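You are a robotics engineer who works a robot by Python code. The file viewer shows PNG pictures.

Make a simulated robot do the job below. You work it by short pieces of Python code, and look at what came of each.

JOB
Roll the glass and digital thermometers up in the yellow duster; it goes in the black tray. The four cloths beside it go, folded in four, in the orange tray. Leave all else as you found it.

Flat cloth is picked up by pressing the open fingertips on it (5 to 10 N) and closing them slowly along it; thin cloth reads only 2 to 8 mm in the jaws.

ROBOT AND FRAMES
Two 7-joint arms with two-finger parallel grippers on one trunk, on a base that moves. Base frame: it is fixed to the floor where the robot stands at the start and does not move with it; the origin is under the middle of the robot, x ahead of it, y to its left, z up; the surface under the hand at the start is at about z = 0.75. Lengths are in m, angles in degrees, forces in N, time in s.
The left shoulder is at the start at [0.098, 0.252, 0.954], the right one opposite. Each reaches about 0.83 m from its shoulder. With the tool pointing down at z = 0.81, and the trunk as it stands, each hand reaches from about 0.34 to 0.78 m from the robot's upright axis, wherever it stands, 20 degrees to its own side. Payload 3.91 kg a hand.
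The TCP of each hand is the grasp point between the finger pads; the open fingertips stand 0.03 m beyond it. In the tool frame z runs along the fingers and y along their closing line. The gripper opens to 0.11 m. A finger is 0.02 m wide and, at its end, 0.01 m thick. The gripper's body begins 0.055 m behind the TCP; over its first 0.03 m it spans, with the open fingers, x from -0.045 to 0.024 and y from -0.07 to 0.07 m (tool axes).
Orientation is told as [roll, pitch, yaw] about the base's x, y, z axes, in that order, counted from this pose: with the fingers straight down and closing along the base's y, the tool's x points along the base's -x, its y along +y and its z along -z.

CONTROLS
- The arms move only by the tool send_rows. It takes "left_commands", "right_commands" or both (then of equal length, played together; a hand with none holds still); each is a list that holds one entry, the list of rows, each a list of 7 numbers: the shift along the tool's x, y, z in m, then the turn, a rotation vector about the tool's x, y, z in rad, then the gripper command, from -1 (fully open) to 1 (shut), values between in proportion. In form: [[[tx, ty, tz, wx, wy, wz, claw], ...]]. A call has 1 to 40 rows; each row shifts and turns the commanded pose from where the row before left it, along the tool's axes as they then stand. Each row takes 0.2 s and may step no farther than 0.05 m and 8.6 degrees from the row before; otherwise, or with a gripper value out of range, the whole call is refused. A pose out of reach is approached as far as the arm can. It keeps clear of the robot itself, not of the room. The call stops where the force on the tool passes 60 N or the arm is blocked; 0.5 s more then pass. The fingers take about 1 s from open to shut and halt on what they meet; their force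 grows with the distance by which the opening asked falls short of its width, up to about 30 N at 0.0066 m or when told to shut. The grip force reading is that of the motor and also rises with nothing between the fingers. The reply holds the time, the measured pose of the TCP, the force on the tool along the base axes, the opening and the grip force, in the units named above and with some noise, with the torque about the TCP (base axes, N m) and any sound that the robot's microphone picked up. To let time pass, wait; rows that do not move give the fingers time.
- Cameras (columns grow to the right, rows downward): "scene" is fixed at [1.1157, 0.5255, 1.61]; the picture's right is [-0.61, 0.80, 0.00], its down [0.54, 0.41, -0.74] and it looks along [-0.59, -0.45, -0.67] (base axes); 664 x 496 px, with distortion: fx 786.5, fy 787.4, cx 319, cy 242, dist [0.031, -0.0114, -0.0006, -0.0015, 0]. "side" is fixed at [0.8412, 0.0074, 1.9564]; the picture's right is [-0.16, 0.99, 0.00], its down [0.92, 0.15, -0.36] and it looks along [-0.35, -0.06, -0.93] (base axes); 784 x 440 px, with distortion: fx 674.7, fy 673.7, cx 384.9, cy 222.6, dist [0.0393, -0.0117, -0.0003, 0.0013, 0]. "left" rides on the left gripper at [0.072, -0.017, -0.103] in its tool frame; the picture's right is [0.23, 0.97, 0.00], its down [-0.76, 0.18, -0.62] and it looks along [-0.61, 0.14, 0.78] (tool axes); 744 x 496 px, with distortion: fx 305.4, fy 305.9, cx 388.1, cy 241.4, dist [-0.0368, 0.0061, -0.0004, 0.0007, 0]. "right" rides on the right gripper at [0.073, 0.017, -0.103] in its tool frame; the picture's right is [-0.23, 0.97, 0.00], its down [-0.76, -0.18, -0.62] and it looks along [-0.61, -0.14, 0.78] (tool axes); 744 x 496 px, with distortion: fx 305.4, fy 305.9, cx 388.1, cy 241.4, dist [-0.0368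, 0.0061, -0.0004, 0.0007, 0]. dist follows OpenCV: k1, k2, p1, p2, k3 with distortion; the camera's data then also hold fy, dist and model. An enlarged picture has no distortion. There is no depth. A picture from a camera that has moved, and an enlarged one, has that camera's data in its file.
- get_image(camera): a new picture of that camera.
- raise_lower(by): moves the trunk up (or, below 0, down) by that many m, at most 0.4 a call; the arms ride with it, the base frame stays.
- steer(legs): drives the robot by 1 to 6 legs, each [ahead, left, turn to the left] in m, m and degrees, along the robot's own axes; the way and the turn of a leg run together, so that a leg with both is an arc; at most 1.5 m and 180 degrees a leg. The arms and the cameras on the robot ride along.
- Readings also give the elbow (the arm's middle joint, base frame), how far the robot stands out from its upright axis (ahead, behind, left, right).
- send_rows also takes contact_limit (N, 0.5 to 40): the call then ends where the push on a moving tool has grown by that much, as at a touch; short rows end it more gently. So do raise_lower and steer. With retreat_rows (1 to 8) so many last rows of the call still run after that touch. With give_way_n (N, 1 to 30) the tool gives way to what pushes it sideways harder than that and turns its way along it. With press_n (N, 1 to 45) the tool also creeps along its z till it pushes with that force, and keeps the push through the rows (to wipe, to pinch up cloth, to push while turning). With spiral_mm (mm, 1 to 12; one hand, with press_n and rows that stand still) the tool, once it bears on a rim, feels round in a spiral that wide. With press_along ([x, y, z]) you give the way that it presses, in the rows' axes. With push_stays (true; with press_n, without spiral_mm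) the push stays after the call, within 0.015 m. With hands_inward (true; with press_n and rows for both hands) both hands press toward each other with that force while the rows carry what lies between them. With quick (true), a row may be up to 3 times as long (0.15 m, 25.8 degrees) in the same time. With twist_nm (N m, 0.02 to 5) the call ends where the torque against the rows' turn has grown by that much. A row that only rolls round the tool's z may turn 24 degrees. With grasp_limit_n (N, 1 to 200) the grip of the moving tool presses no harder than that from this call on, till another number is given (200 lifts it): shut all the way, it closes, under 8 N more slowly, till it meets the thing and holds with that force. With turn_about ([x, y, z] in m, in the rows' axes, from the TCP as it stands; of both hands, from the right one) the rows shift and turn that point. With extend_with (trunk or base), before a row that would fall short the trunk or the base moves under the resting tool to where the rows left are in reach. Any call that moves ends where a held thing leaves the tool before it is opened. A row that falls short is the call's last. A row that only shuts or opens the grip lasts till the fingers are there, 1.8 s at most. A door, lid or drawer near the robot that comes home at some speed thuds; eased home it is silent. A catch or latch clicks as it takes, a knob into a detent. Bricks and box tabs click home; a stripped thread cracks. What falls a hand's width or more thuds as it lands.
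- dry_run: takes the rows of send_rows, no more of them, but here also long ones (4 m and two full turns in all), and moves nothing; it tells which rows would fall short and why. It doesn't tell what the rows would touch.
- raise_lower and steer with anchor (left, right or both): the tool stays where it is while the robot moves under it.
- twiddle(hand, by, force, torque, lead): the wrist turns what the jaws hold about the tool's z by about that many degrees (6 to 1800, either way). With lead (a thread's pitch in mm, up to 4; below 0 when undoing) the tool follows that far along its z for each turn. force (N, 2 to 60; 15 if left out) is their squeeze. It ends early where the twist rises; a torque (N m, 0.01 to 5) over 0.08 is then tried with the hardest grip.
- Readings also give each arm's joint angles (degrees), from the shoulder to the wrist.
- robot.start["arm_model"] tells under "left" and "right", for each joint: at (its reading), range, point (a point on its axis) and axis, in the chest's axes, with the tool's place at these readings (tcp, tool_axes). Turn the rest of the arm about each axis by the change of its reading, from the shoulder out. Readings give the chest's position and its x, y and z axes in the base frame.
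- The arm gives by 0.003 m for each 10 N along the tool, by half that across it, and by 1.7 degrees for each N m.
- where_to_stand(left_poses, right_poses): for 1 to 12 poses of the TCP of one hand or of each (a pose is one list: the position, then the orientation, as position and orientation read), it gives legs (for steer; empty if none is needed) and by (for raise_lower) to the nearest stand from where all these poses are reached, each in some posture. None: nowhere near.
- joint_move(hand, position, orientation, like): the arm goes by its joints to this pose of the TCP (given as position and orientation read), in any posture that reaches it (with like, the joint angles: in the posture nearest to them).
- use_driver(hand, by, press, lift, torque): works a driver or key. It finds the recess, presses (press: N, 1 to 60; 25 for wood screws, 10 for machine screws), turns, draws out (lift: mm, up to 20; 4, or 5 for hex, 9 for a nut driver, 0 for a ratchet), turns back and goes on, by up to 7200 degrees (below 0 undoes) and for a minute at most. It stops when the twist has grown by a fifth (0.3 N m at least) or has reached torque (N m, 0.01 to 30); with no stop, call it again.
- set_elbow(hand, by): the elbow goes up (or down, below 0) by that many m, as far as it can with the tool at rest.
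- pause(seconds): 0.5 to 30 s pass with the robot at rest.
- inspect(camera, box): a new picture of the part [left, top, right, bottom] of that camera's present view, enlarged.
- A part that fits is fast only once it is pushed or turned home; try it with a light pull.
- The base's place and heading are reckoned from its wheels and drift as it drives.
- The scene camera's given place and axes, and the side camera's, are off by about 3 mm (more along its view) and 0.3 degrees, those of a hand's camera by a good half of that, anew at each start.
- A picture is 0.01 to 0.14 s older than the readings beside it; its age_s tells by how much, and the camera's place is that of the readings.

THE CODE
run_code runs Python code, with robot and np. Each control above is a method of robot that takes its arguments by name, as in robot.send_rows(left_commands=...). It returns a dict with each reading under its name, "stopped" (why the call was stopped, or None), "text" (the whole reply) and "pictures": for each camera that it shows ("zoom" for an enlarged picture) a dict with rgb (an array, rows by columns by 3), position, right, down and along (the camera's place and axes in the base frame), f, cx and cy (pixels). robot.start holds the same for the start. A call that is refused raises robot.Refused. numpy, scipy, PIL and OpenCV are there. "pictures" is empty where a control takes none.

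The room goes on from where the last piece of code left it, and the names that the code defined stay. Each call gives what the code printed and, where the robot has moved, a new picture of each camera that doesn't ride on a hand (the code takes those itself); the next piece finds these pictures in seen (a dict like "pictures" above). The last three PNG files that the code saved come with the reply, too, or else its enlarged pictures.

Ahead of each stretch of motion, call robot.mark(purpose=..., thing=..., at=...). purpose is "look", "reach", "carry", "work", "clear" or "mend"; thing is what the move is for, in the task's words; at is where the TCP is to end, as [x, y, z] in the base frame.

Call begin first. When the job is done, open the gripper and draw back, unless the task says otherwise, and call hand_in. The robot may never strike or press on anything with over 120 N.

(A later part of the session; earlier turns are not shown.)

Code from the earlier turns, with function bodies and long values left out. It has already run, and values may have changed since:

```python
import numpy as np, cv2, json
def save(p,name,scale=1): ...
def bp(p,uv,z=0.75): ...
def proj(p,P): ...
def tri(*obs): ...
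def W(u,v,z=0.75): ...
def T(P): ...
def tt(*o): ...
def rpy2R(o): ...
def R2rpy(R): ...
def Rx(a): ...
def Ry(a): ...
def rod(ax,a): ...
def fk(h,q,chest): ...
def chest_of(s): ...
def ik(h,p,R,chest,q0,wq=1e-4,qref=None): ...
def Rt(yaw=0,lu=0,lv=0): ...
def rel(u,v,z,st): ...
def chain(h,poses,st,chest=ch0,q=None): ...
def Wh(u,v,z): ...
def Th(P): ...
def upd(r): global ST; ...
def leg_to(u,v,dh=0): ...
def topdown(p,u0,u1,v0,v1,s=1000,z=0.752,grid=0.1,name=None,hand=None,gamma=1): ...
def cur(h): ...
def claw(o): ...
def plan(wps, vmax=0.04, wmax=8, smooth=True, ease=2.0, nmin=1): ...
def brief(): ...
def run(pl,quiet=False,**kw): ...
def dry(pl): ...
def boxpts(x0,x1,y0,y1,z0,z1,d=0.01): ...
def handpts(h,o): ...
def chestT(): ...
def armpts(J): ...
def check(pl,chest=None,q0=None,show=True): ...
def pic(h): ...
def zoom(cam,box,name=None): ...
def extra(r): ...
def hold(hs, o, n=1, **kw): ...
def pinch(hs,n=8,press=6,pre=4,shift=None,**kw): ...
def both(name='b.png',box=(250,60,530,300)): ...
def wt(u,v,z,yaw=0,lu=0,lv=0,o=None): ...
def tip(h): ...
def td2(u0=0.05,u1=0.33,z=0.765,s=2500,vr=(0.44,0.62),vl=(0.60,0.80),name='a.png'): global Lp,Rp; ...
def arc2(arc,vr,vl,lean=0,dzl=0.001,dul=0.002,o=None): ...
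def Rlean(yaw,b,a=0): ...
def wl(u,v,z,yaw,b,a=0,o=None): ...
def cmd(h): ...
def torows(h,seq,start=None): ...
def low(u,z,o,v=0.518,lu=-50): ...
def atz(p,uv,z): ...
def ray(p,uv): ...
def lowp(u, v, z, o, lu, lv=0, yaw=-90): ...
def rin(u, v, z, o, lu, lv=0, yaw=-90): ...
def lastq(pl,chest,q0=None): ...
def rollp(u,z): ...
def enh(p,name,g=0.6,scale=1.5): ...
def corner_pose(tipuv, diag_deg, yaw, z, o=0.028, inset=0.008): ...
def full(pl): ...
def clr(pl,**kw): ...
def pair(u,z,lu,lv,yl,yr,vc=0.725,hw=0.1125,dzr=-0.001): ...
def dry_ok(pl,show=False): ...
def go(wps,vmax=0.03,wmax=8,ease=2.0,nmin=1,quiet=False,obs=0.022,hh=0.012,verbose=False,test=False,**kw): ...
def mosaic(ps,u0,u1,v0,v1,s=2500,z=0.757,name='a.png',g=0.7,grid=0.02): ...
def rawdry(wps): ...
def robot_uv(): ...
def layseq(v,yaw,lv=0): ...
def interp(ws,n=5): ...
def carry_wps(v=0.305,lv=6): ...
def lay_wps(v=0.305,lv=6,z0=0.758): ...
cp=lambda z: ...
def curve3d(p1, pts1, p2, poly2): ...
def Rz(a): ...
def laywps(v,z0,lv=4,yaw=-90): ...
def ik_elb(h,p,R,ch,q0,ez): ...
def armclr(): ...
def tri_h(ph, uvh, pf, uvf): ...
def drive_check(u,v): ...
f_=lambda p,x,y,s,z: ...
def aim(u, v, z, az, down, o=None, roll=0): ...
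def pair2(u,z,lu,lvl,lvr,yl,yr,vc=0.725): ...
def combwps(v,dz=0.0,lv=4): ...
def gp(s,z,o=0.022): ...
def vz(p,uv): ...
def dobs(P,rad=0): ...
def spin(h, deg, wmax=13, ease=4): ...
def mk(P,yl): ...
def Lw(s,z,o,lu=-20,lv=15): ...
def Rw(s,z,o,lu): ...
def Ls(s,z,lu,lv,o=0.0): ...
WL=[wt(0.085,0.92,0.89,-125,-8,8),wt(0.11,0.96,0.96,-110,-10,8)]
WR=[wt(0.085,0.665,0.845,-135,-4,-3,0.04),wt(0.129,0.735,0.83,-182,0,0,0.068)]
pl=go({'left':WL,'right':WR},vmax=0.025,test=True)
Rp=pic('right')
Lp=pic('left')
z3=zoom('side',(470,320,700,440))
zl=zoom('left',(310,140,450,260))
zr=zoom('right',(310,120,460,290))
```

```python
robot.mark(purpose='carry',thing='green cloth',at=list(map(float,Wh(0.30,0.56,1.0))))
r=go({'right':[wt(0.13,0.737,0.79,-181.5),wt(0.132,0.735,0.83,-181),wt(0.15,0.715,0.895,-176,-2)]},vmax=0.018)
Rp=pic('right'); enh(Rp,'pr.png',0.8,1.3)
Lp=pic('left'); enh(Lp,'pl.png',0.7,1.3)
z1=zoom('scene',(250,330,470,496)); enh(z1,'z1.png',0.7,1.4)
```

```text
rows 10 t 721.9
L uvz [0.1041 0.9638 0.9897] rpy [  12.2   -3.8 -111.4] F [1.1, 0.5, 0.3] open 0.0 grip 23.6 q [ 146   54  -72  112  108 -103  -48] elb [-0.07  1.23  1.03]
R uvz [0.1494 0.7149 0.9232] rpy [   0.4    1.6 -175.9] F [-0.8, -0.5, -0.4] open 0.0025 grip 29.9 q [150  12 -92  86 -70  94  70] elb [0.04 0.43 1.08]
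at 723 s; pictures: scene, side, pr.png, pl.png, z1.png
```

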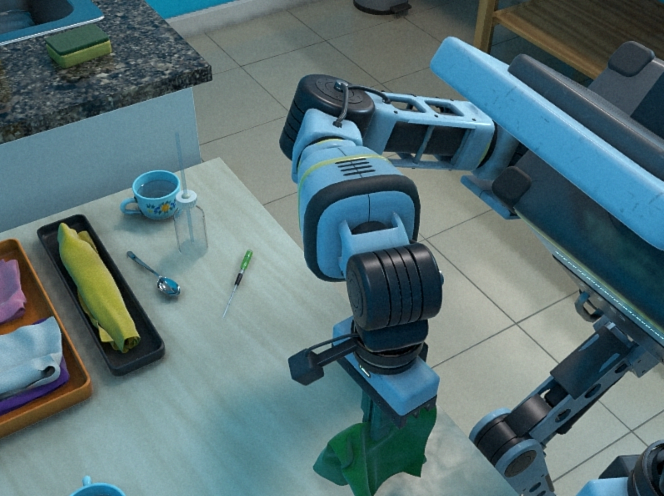

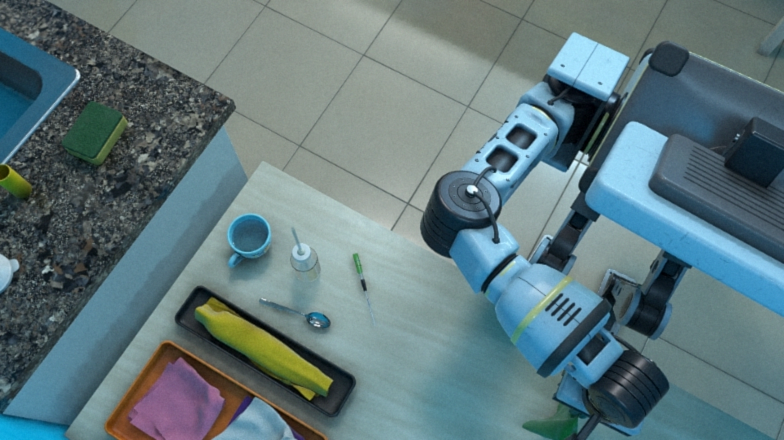

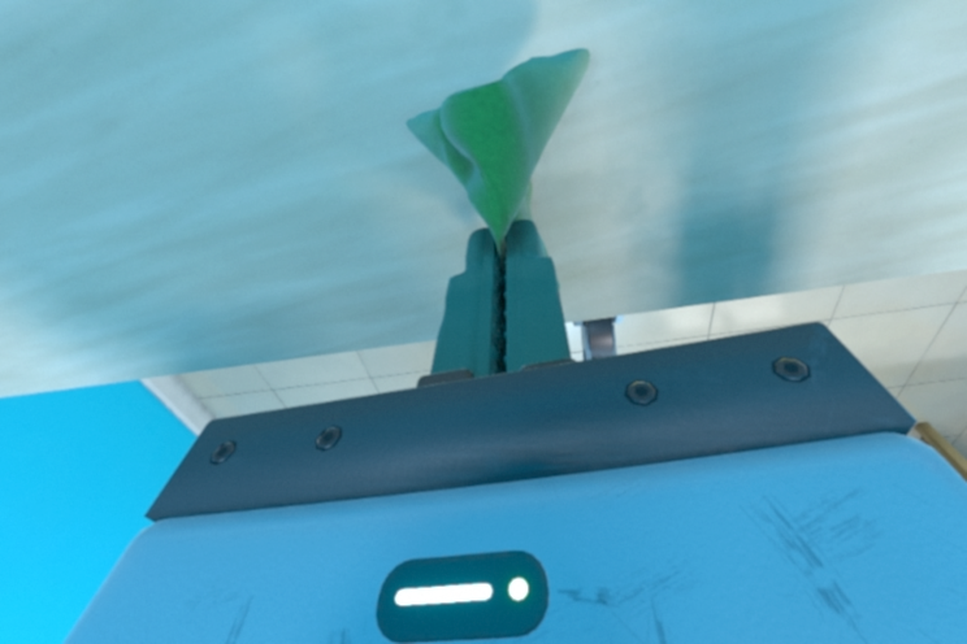

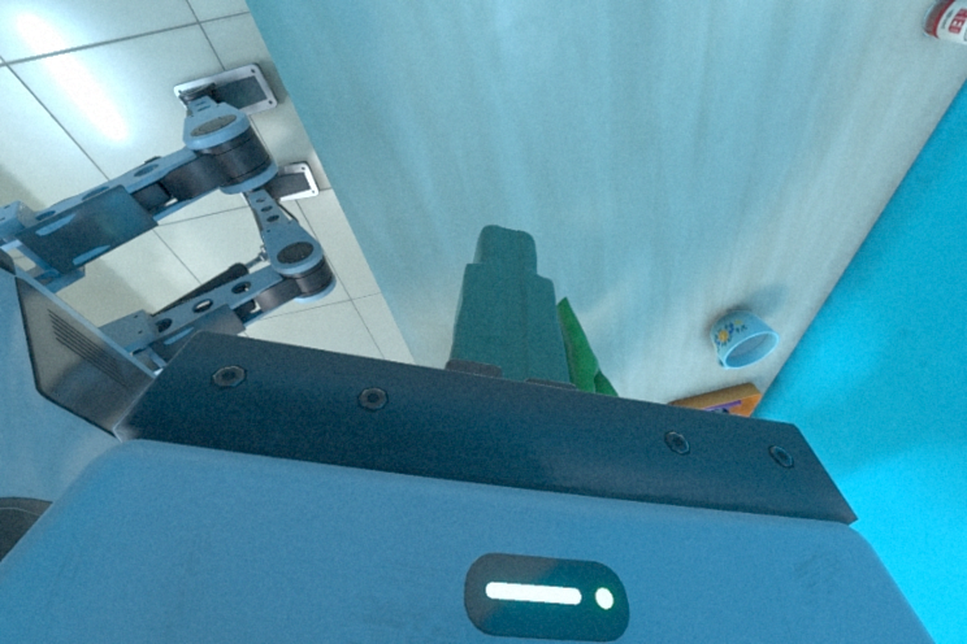

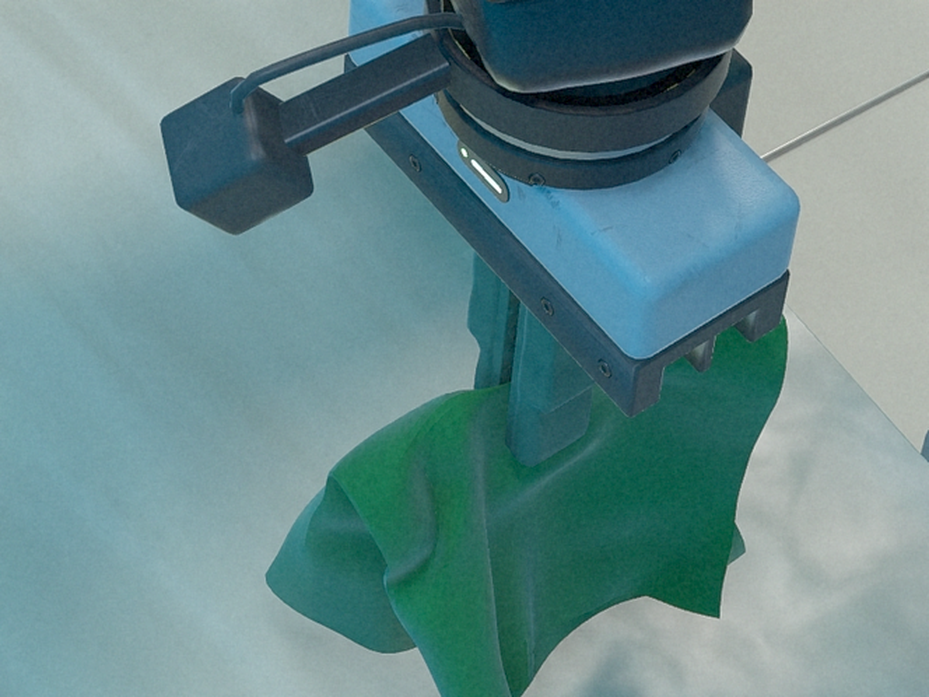

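```python
wp=[wt(0.215,0.635,0.94,-140,-12,2),wt(0.30,0.56,0.98,-92,-26,5)]
go({'right':wp},vmax=0.022,wmax=7,test=True)
r=go({'right':wp},vmax=0.022,wmax=7)
Rp=pic('right'); enh(Rp,'pr.png',0.8,1.3)
z1=zoom('scene',(60,280,300,496)); enh(z1,'z1.png',0.7,1.4)
z3=zoom('side',(360,330,560,440)); enh(z3,'z3.png',0.7,1.2)
```

```text
right hand {} arm {} zmin 0.895 ikerr 0.0000 qmin [150.  13. -93.  78. -92.  92. -36.] qmax [154.  26. -91.  86. -71.  97.  68.]
left hand {} arm {} zmin 0.958 ikerr 0.0000 qmin [ 146.   54.  -72.  112.  108. -103.  -47.] qmax [ 146.   54.  -72.  112.  108. -103.  -47.]
hand-hand 0.160

dry 15 every row is in reach

rows 15 t 726.3
L uvz [0.1042 0.9638 0.9895] rpy [  12.2   -3.8 -111.4] F [1.1, 0.5, 0.3] open 0.0 grip 23.3 q [ 146   54  -72  112  108 -103  -48] elb [-0.07  1.23  1.03]
R uvz [0.2869 0.5639 1.0062] rpy [ 26.3  -3.7 -94. ] F [-0.8, -0.3, -0.6] open 0.0025 grip 30.4 q [154  25 -92  78 -93  92 -36] elb [0.01 0.36 1.09]
at 726 s; pictures: scene, side, pr.png, z1.png, z3.png
```

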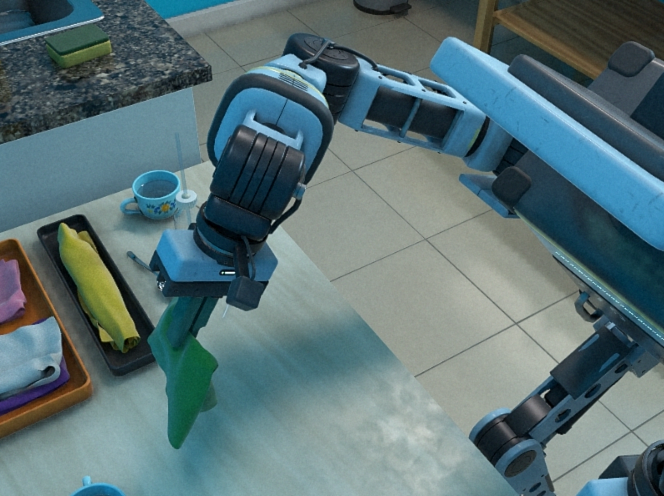

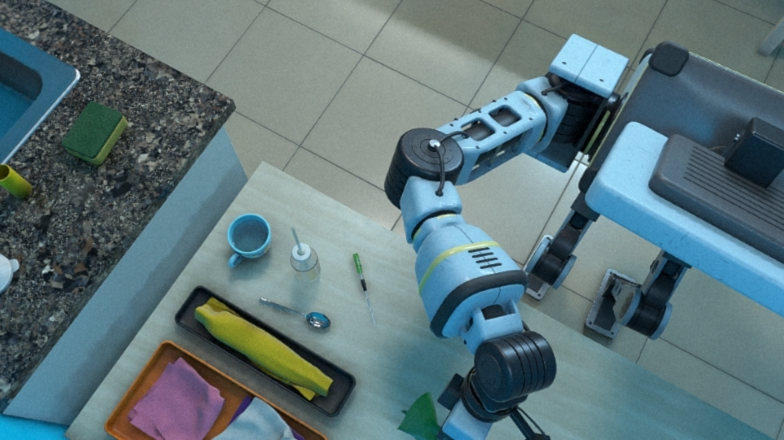

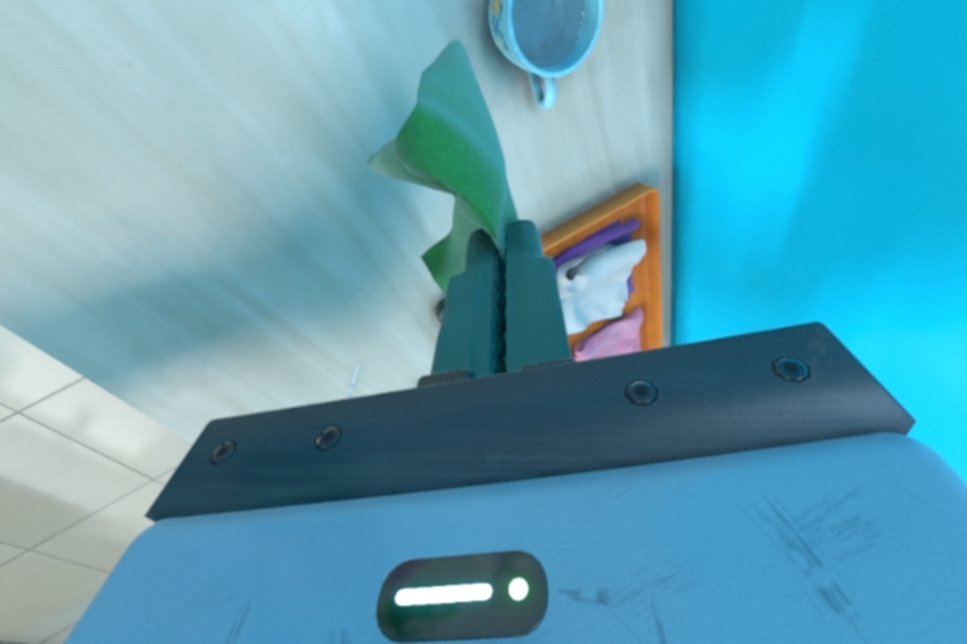

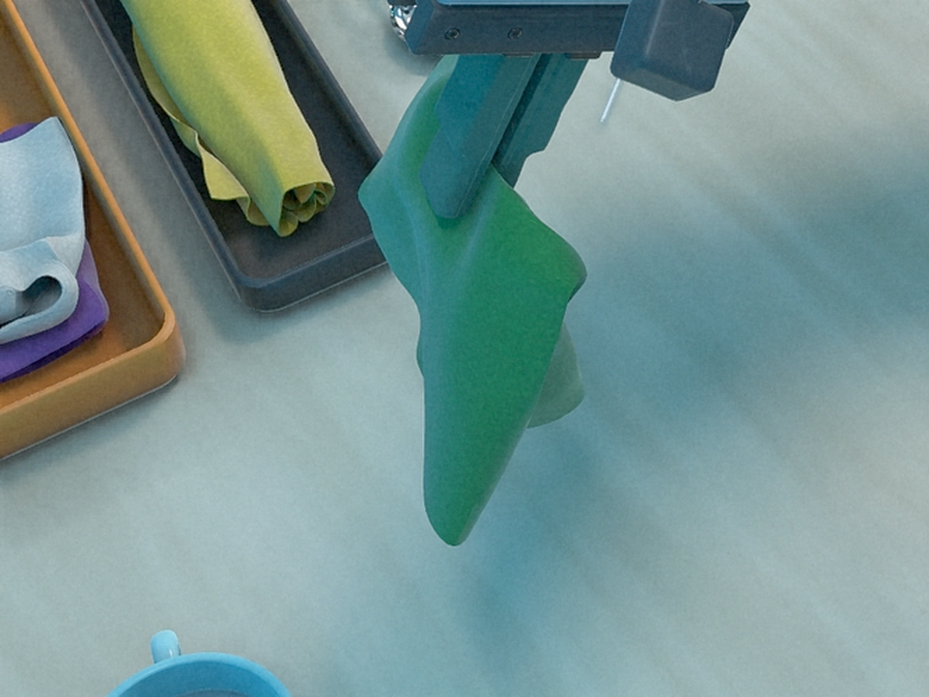

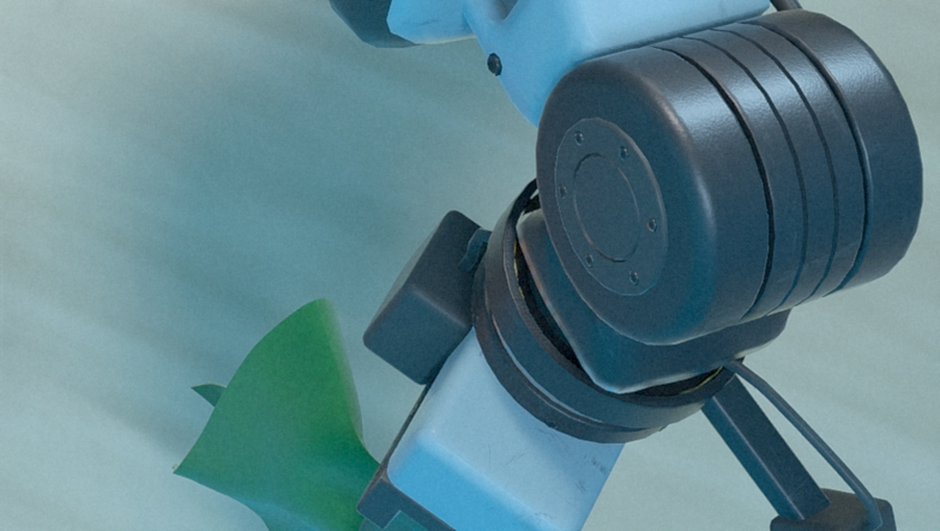

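```python
print(drive_check(-0.31,0.40)); print(leg_to(-0.31,0.40))
```

```text
{('right', 'straw'): 0.089, ('right', 'counter'): 0.105}
0.08916124485749075
[0.06206828187053955, -0.3228981047664228, 0.09300341903001907]
at 726 s; pictures: none, as the robot has not moved
```

```python
robot.mark(purpose='carry',thing='green cloth',at=list(map(float,Wh(0.43,0.154,0.81))))
r=upd(robot.steer(legs=[leg_to(-0.31,0.40)])); print(r['stopped'],robot_uv()); brief(); print(armclr())
Rp=pic('right'); enh(Rp,'pr.png',0.8,1.3)
z3=zoom('side',(95,300,345,440)); enh(z3,'z3.png',0.7,1.2)
```

```text
None [-0.3048  0.3982]
L uvz [0.1671 0.6403 0.9895] rpy [  12.2   -3.8 -111.3] F [1.1, 0.4, 0.6] open 0.0 grip 23.1 q [ 146   54  -72  112  108 -103  -48] elb [-0.    0.9   1.03]
R uvz [0.3499 0.2407 1.0065] rpy [ 26.3  -3.6 -94. ] F [-0.5, -0.5, -0.4] open 0.0025 grip 30.0 q [154  25 -92  78 -93  92 -36] elb [0.07 0.03 1.09]
[{}, {}]
None
at 731 s; pictures: scene, side, pr.png, z3.png
```

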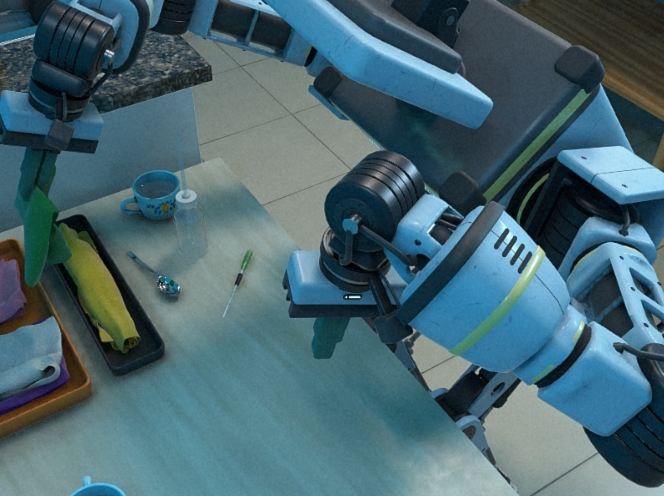

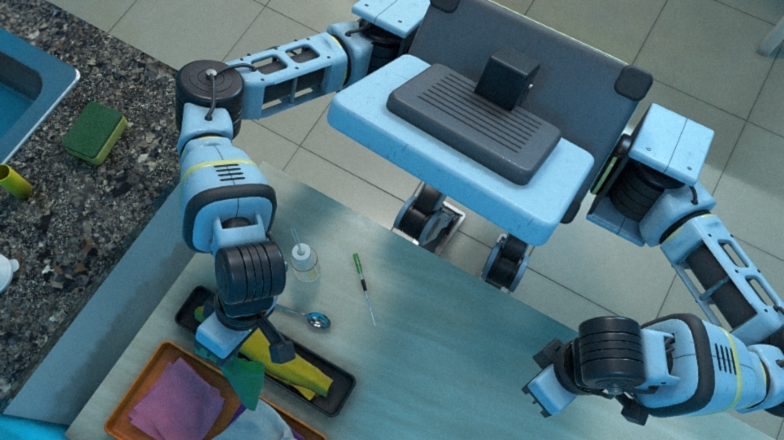

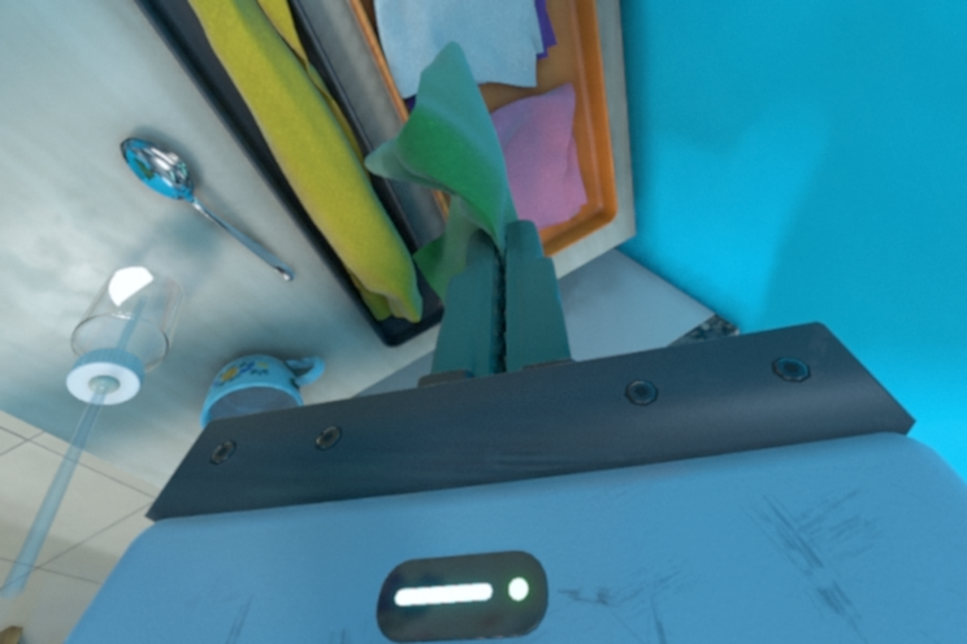

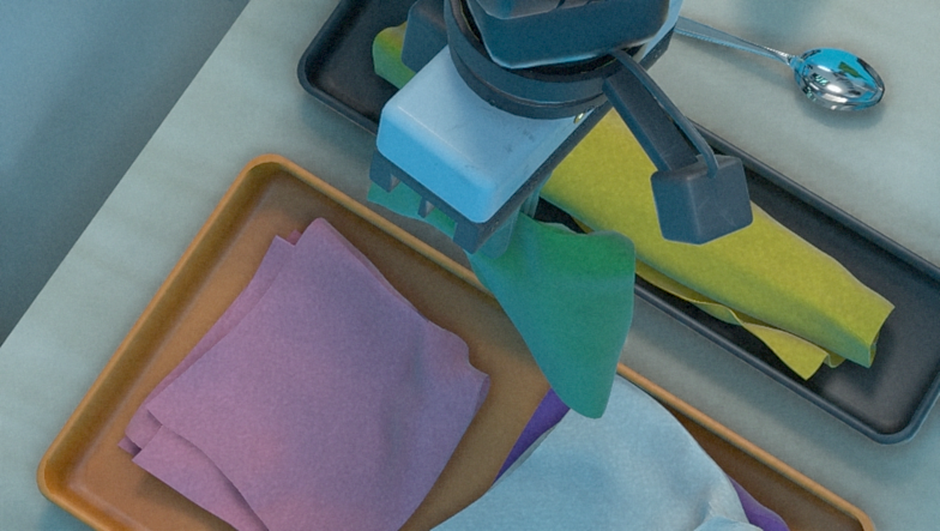

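```python
print('far rim outer',f_(Rp,595,0,1.3,0.778),f_(Rp,616,200,1.3,0.778),'right rim',f_(Rp,575,242,1.3,0.778),'wall',f_(Rp,628,120,1.3,0.754))
print('pink far L',f_(Rp,572,85,1.3,0.768),'pink far R',f_(Rp,586,203,1.3,0.765),'pale near-right', f_(Rp,535,87,1.3,0.772))
print('side tray corner',f_(z3,38,480,1.2,0.778))
v=0.152
wp=[wt(0.44,0.19,0.955,-90,-36,4),wt(0.52,v+0.004,0.92,-89,-54,4),wt(0.57,v,0.908,-88,-60,4)]
pl=go({'right':wp},vmax=0.02,test=True)
pl=go({'right':wp+combwps(v,0.012)[2:]},vmax=0.025,test=True)
```

```text
far rim outer [0.5614 0.2707 0.778 ] [0.5645 0.0889 0.778 ] right rim [0.506  0.0651 0.778 ] wall [0.6059 0.1549 0.754 ]
pink far L [0.5358 0.215  0.768 ] pink far R [0.5347 0.0949 0.765 ] pale near-right [0.4974 0.2272 0.772 ]
side tray corner [0.5441 0.0591 0.778 ]
right hand {} arm {'straw': 0.079, 'counter': 0.048} zmin 0.899 ikerr 0.0000 qmin [ 138.   25.  -98.   56. -125.   46.  -44.] qmax [154.  31. -92.  78. -93.  91. -36.]
left hand {} arm {} zmin 0.957 ikerr 0.0000 qmin [ 146.   54.  -72.  112.  108. -103.  -47.] qmax [ 146.   54.  -72.  112.  108. -103.  -47.]
hand-hand 0.288

dry 14 every row is in reach

right hand {} arm {'straw': 0.056, 'counter': 0.024} zmin 0.784 ikerr 0.0000 qmin [ 134.   24. -101.   54. -130.   43.  -44.] qmax [154.  35. -92.  82. -93.  91. -33.]
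left hand {} arm {} zmin 0.957 ikerr 0.0000 qmin [ 146.   54.  -72.  112.  108. -103.  -47.] qmax [ 146.   54.  -72.  112.  108. -103.  -47.]
hand-hand 0.288

dry 20 every row is in reach
at 731 s; pictures: scene, side
```

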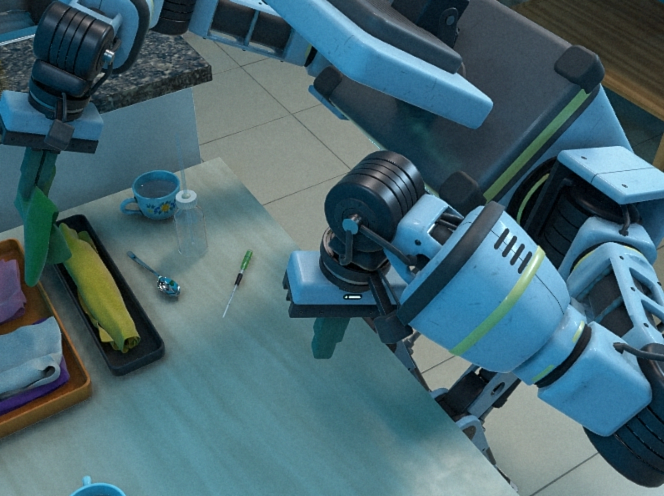

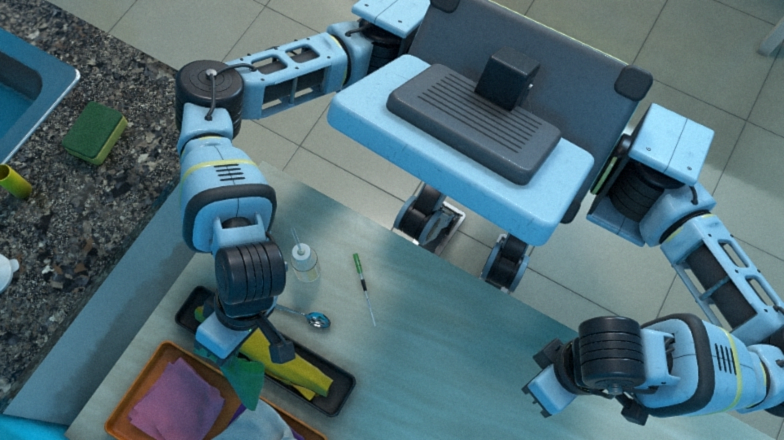

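```python
r=go({'right':wp},vmax=0.02)
print(armclr())
Rp=pic('right'); enh(Rp,'pr.png',0.8,1.3)
zr=zoom('right',(180,20,440,280)); enh(zr,'zr.png',0.7,1.3)
z3=zoom('side',(55,335,245,440)); enh(z3,'z3.png',0.7,1.2)
```

```text
rows 14 t 733.9
L uvz [0.1673 0.64   0.9896] rpy [  12.2   -3.8 -111.4] F [1.1, 0.5, 0.5] open 0.0 grip 23.9 q [ 146   54  -72  112  108 -103  -48] elb [-0.    0.9   1.03]
R uvz [0.5445 0.1535 0.9225] rpy [ 59.9  -3.7 -92.6] F [-0.6, -0.3, -0.3] open 0.0025 grip 29.9 q [ 137   25  -96   56 -126   47  -41] elb [0.1  0.03 1.  ]
[{}, {'straw': 0.08, 'counter': 0.044}]
None
at 734 s; pictures: scene, side, pr.png, zr.png, z3.png
```

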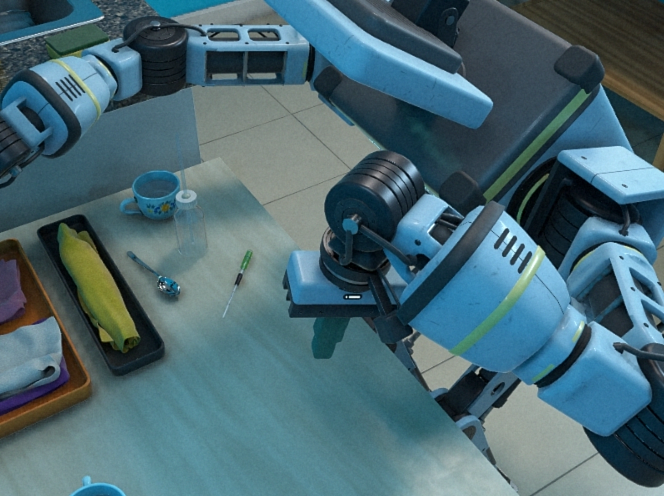

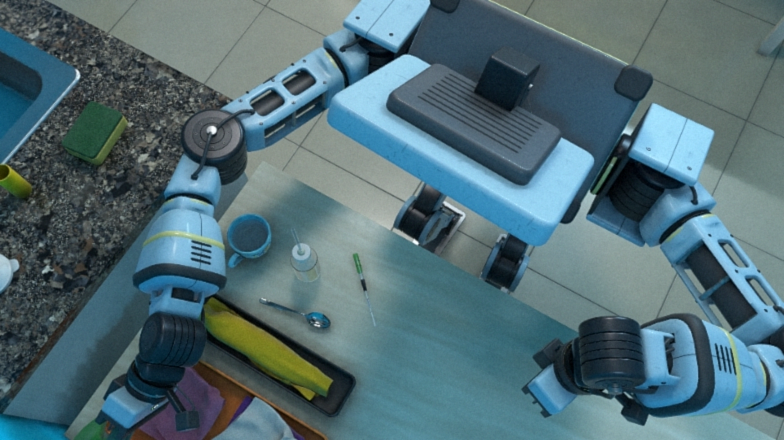

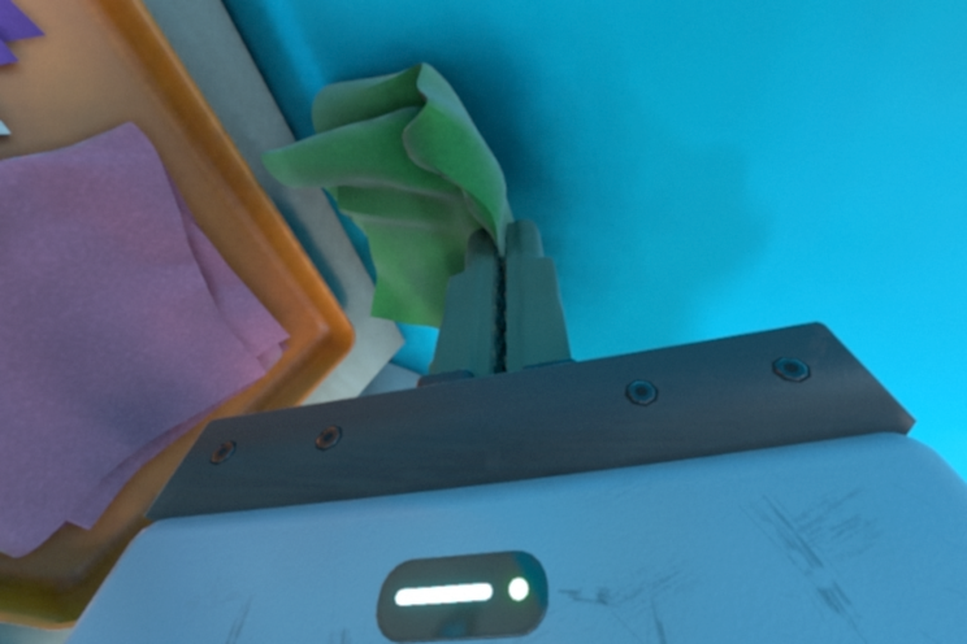

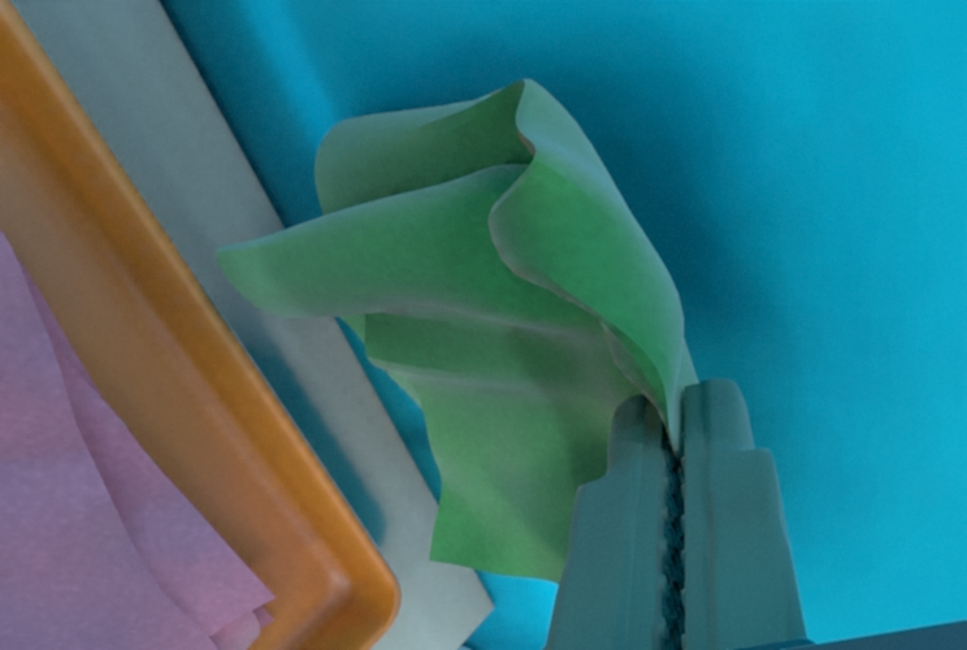

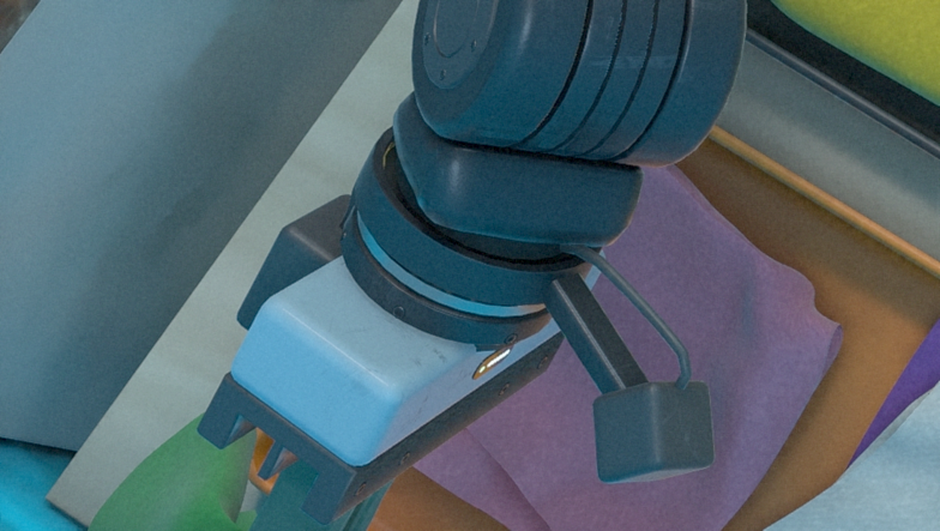

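```python
t=tip('right'); print(t)
for nm,(x,y) in {'near-left':(217,255),'far-left':(325,130),'near-right':(430,560),'mid':(367,358),'apexL':(525,80),'apexL2':(490,215)}.items():
    out=[]
    for z in (0.79,0.80,0.81,0.82,0.86,0.89):
        X=f_(zr,x,y,1.3,z); out.append((list(X.round(3)),round(float(np.linalg.norm(X-t)),3)))
    print(nm,[(tuple(map(float,a)),b) for a,b in out])
print('rim outer',f_(zr,240,345,1.3,0.776),f_(zr,60,60,1.3,0.776),'wall',f_(zr,280,210,1.3,0.754))
```

```text
[0.5703 0.1514 0.9075]
near-left [((0.563, 0.19, 0.79), 0.124), ((0.558, 0.192, 0.8), 0.115), ((0.554, 0.194, 0.81), 0.108), ((0.548, 0.196, 0.82), 0.101), ((0.529, 0.206, 0.86), 0.083), ((0.514, 0.213, 0.89), 0.085)]
far-left [((0.607, 0.204, 0.79), 0.134), ((0.6, 0.205, 0.8), 0.124), ((0.593, 0.207, 0.81), 0.114), ((0.585, 0.208, 0.82), 0.105), ((0.556, 0.215, 0.86), 0.08), ((0.535, 0.22, 0.89), 0.079)]
near-right [((0.571, 0.081, 0.79), 0.137), ((0.566, 0.088, 0.8), 0.125), ((0.56, 0.096, 0.81), 0.112), ((0.555, 0.104, 0.82), 0.1), ((0.534, 0.136, 0.86), 0.062), ((0.517, 0.16, 0.89), 0.056)]
mid [((0.586, 0.149, 0.79), 0.119), ((0.58, 0.154, 0.8), 0.108), ((0.574, 0.158, 0.81), 0.098), ((0.568, 0.162, 0.82), 0.088), ((0.543, 0.18, 0.86), 0.062), ((0.525, 0.193, 0.89), 0.064)]
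apexL [((0.688, 0.194, 0.79), 0.172), ((0.677, 0.196, 0.8), 0.158), ((0.666, 0.198, 0.81), 0.144), ((0.654, 0.2, 0.82), 0.131), ((0.608, 0.209, 0.86), 0.084), ((0.574, 0.215, 0.89), 0.066)]
apexL2 [((0.652, 0.164, 0.79), 0.144), ((0.643, 0.168, 0.8), 0.131), ((0.633, 0.172, 0.81), 0.118), ((0.624, 0.175, 0.82), 0.105), ((0.586, 0.19, 0.86), 0.063), ((0.557, 0.201, 0.89), 0.054)]
rim outer [0.5625 0.1653 0.776 ] [0.5634 0.2308 0.776 ] wall [0.606  0.1841 0.754 ]
at 734 s; pictures: none, as the robot has not moved
```

```python
r=upd(robot.set_elbow(hand='right',by=0.04)); print(r['stopped']); brief(); print(armclr())
wp=[wt(0.584,v,0.903,-89,-60,4),wt(0.585,v,0.872,-89,-60,4)]
pl=go({'right':wp},vmax=0.01,test=True)
r=go({'right':wp},vmax=0.01)
zr=zoom('right',(180,20,440,280)); enh(zr,'zr.png',0.7,1.3)
```

```text
None
L uvz [0.1674 0.64   0.9893] rpy [  12.2   -3.8 -111.4] F [1.0, 0.5, 0.4] open 0.0 grip 23.4 q [ 145   54  -72  112  108 -103  -48] elb [-0.    0.9   1.03]
R uvz [0.5444 0.1539 0.9221] rpy [ 60.   -3.8 -92.7] F [-0.7, -0.5, -0.3] open 0.0025 grip 29.9 q [ 145   22 -116   56 -115   39  -34] elb [0.1  0.05 1.04]
[{}, {'straw': 0.08, 'counter': 0.084}]
None
right hand {} arm {'straw': 0.071, 'counter': 0.068} zmin 0.863 ikerr 0.0000 qmin [ 140.   20. -116.   49. -116.   35.  -38.] qmax [ 145.   22. -115.   55. -112.   39.  -34.]
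left hand {} arm {} zmin 0.957 ikerr 0.0000 qmin [ 145.   54.  -72.  112.  108. -103.  -48.] qmax [ 145.   54.  -72.  112.  108. -103.  -48.]
hand-hand 0.430

dry 7 every row is in reach

rows 7 t 737.1
L uvz [0.1673 0.6399 0.9896] rpy [  12.2   -3.8 -111.4] F [0.9, 0.5, 0.4] open 0.0 grip 23.0 q [ 145   54  -72  112  108 -103  -48] elb [-0.    0.9   1.03]
R uvz [0.5586 0.1541 0.8869] rpy [ 60.2  -2.9 -92.8] F [-0.8, -0.6, -0.6] open 0.0025 grip 29.4 q [ 140   20 -116   50 -116   35  -34] elb [0.11 0.06 1.02]
at 737 s; pictures: scene, side, zr.png
```

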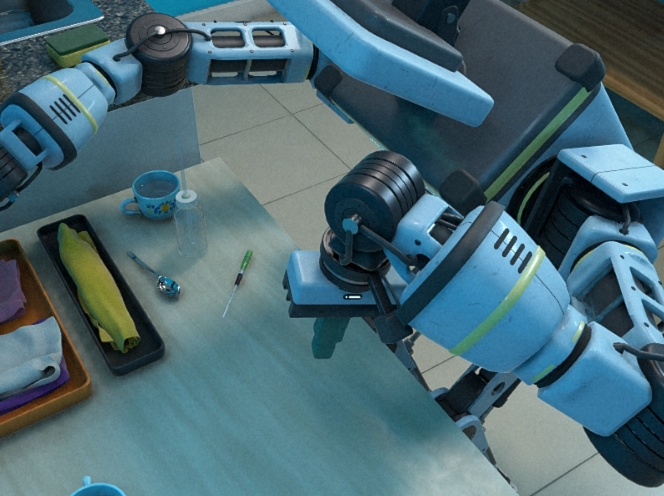

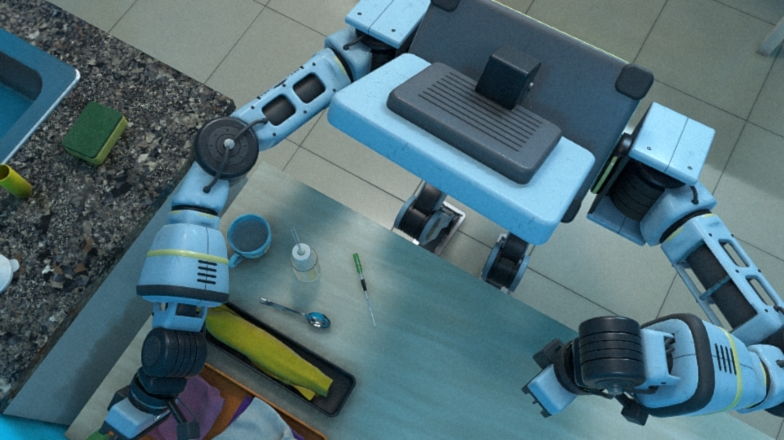

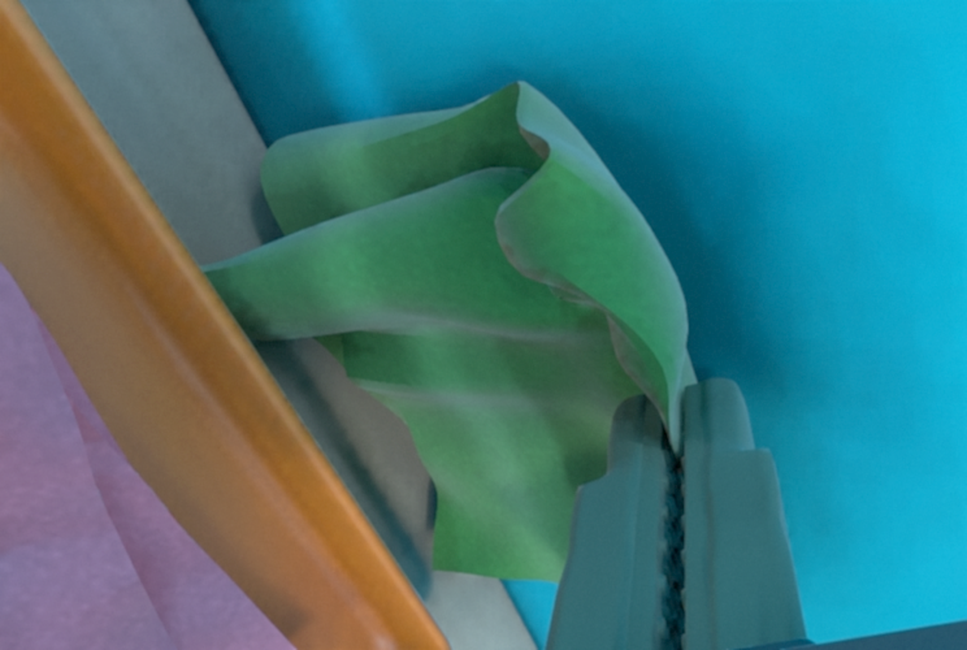

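```python
wp=[wt(0.572,v,0.864,-89,-59,4),wt(0.545,v,0.852,-89,-56,4),wt(0.51,v,0.833,-90,-50,4),wt(0.478,v,0.815,-90,-44,4),wt(0.452,v,0.803,-90,-38,5)]
pl=go({'right':wp+[wt(0.425,v,0.79,-90,-33,6)]},vmax=0.012,test=True)
r=go({'right':wp},vmax=0.012)
Rp=pic('right'); enh(Rp,'pr.png',0.8,1.3)
z3=zoom('side',(95,335,245,440)); enh(z3,'z3.png',0.7,1.2)
```

```text
right hand {} arm {'straw': 0.054, 'counter': 0.065} zmin 0.784 ikerr 0.0000 qmin [ 140.   21. -119.   51. -119.   36.  -33.] qmax [ 148.   33. -116.   84. -103.   58.  -27.]
left hand {} arm {} zmin 0.958 ikerr 0.0000 qmin [ 145.   54.  -72.  112.  108. -103.  -47.] qmax [ 145.   54.  -72.  112.  108. -103.  -47.]
hand-hand 0.399

dry 16 every row is in reach

rows 14 t 740.2
L uvz [0.1673 0.6399 0.9896] rpy [  12.2   -3.8 -111.3] F [1.0, 0.4, 0.5] open 0.0 grip 23.5 q [ 146   54  -72  112  108 -104  -47] elb [-0.    0.9   1.03]
R uvz [0.4335 0.1544 0.8277] rpy [ 38.   -3.8 -92.9] F [-0.5, -0.3, -0.3] open 0.0025 grip 30.1 q [ 149   32 -120   80 -105   53  -31] elb [ 0.07 -0.01  1.05]
at 740 s; pictures: scene, side, pr.png, z3.png
```

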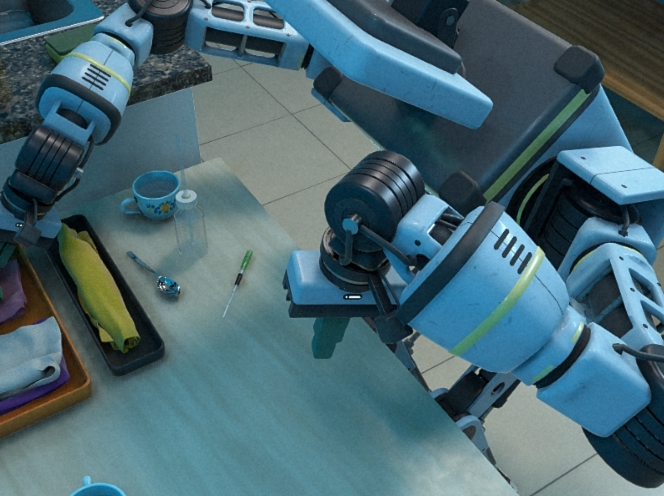

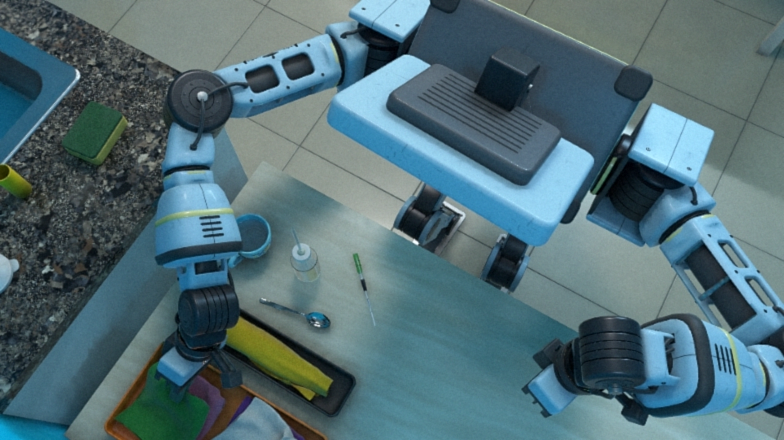

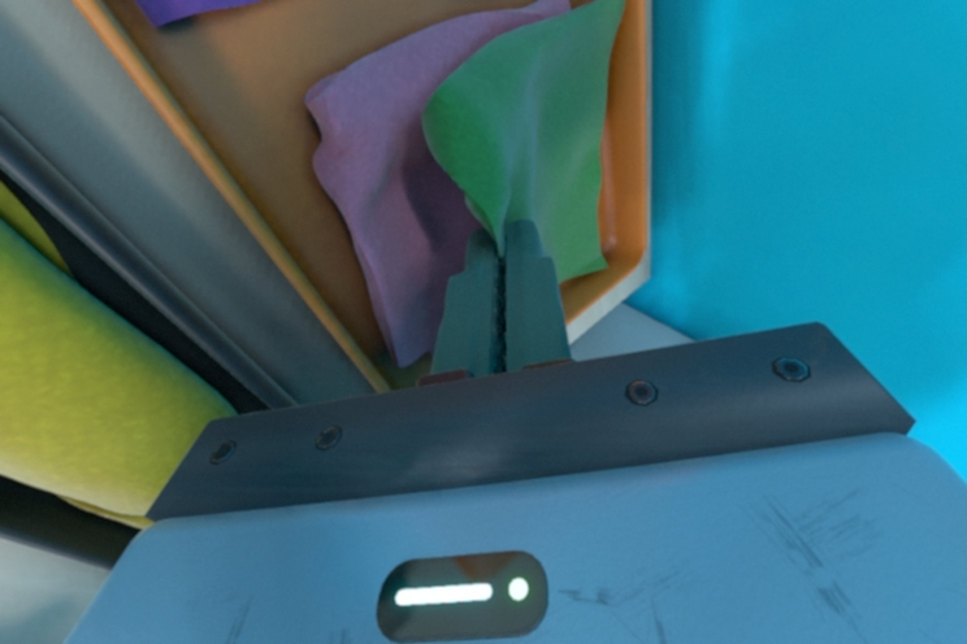

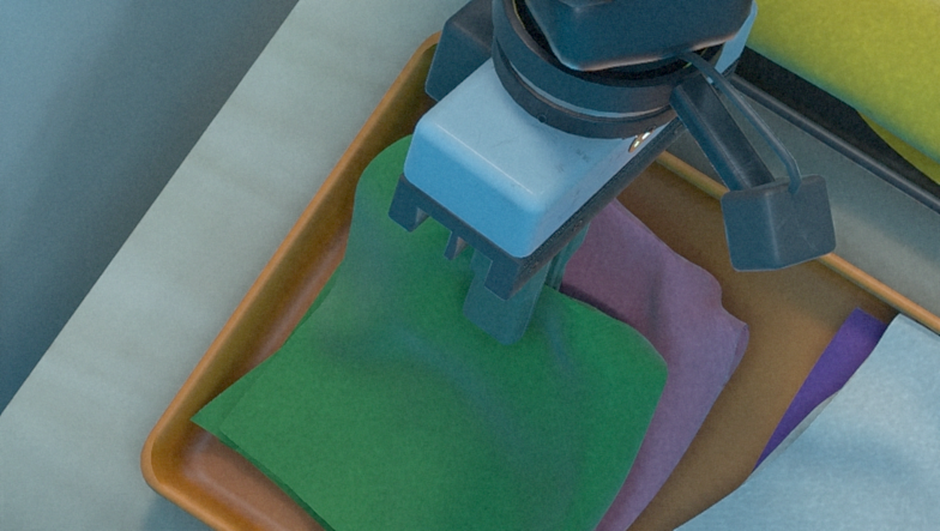

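```python
print('far right',f_(Rp,606,267,1.3,0.772),f_(z3,190,420,1.2,0.772),'far mid',f_(Rp,600,160,1.3,0.775),'far left',f_(Rp,624,5,1.3,0.78))
print('apex L',f_(Rp,424,115,1.3,0.80),f_(z3,668,370,1.2,0.80),'apex R',f_(z3,385,150,1.2,0.80))
print('pink near L',f_(Rp,305,98,1.3,0.768),f_(z3,748,328,1.2,0.768),'near R',f_(Rp,400,367,1.3,0.768))
zr=zoom('right',(400,0,520,120)); enh(zr,'zr.png',0.7,1.3)
```

```text
far right [0.5404 0.0706 0.772 ] [0.5256 0.0615 0.772 ] far mid [0.5384 0.144  0.775 ] far left [0.5544 0.2066 0.78  ]
apex L [0.4401 0.2056 0.8   ] [0.4328 0.1985 0.8   ] apex R [0.4205 0.0752 0.8   ]
pink near L [0.4185 0.2162 0.768 ] [0.4094 0.2056 0.768 ] near R [0.3991 0.101  0.768 ]
at 740 s; pictures: zr.png
```

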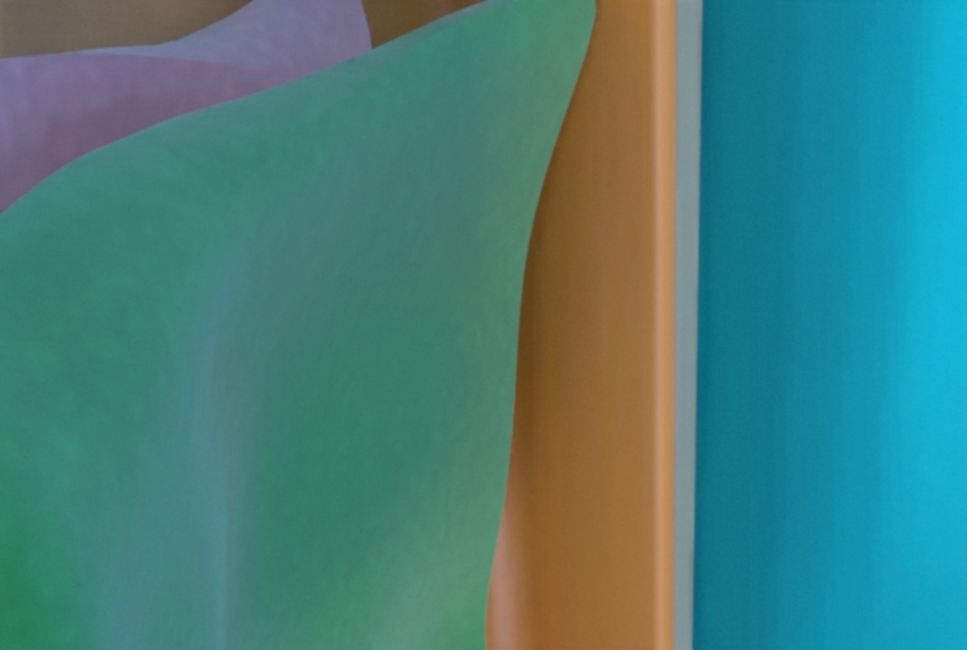

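```python
v2=0.157
r=go({'right':[wt(0.435,v2,0.789,-91,-34,5)]},vmax=0.008)
robot.mark(purpose='clear',thing='green cloth',at=list(map(float,Wh(0.38,0.2,0.99))))
r=go({'right':[wt(0.433,v2,0.792,-91,-34,5,0.022)]},ease=0,nmin=3,quiet=True)
wp=[wt(0.414,v2,0.803,-91,-32,5),wt(0.400,v2,0.84,-91,-28,5),wt(0.392,v2+0.01,0.89,-91,-25,5)]
r=go({'right':wp},vmax=0.018,ease=1.5)
Rp=pic('right'); enh(Rp,'pr.png',0.8,1.3)
z3=zoom('side',(95,335,245,440)); enh(z3,'z3.png',0.7,1.2)
```

```text
rows 5 t 741.4
L uvz [0.1673 0.6399 0.9896] rpy [  12.2   -3.8 -111.4] F [1.0, 0.5, 0.4] open 0.0 grip 23.3 q [ 146   54  -72  112  108 -104  -47] elb [-0.    0.9   1.03]
R uvz [0.4182 0.1595 0.8139] rpy [ 34.   -3.7 -93.6] F [-0.5, -0.8, -0.2] open 0.0025 grip 30.1 q [ 148   32 -120   82 -102   56  -31] elb [ 0.07 -0.01  1.04]
rows 8 t 744.2
L uvz [0.1673 0.64   0.9895] rpy [  12.2   -3.8 -111.4] F [1.0, 0.5, 0.4] open 0.0 grip 23.5 q [ 146   54  -72  112  108 -104  -47] elb [-0.    0.9   1.03]
R uvz [0.3806 0.17   0.9176] rpy [ 25.   -4.3 -93.1] F [-0.6, -0.6, 0.0] open 0.0216 grip 0.0 q [ 155   32 -111   80  -88   75  -41] elb [ 0.06 -0.    1.08]
at 744 s; pictures: scene, side, pr.png, z3.png
```

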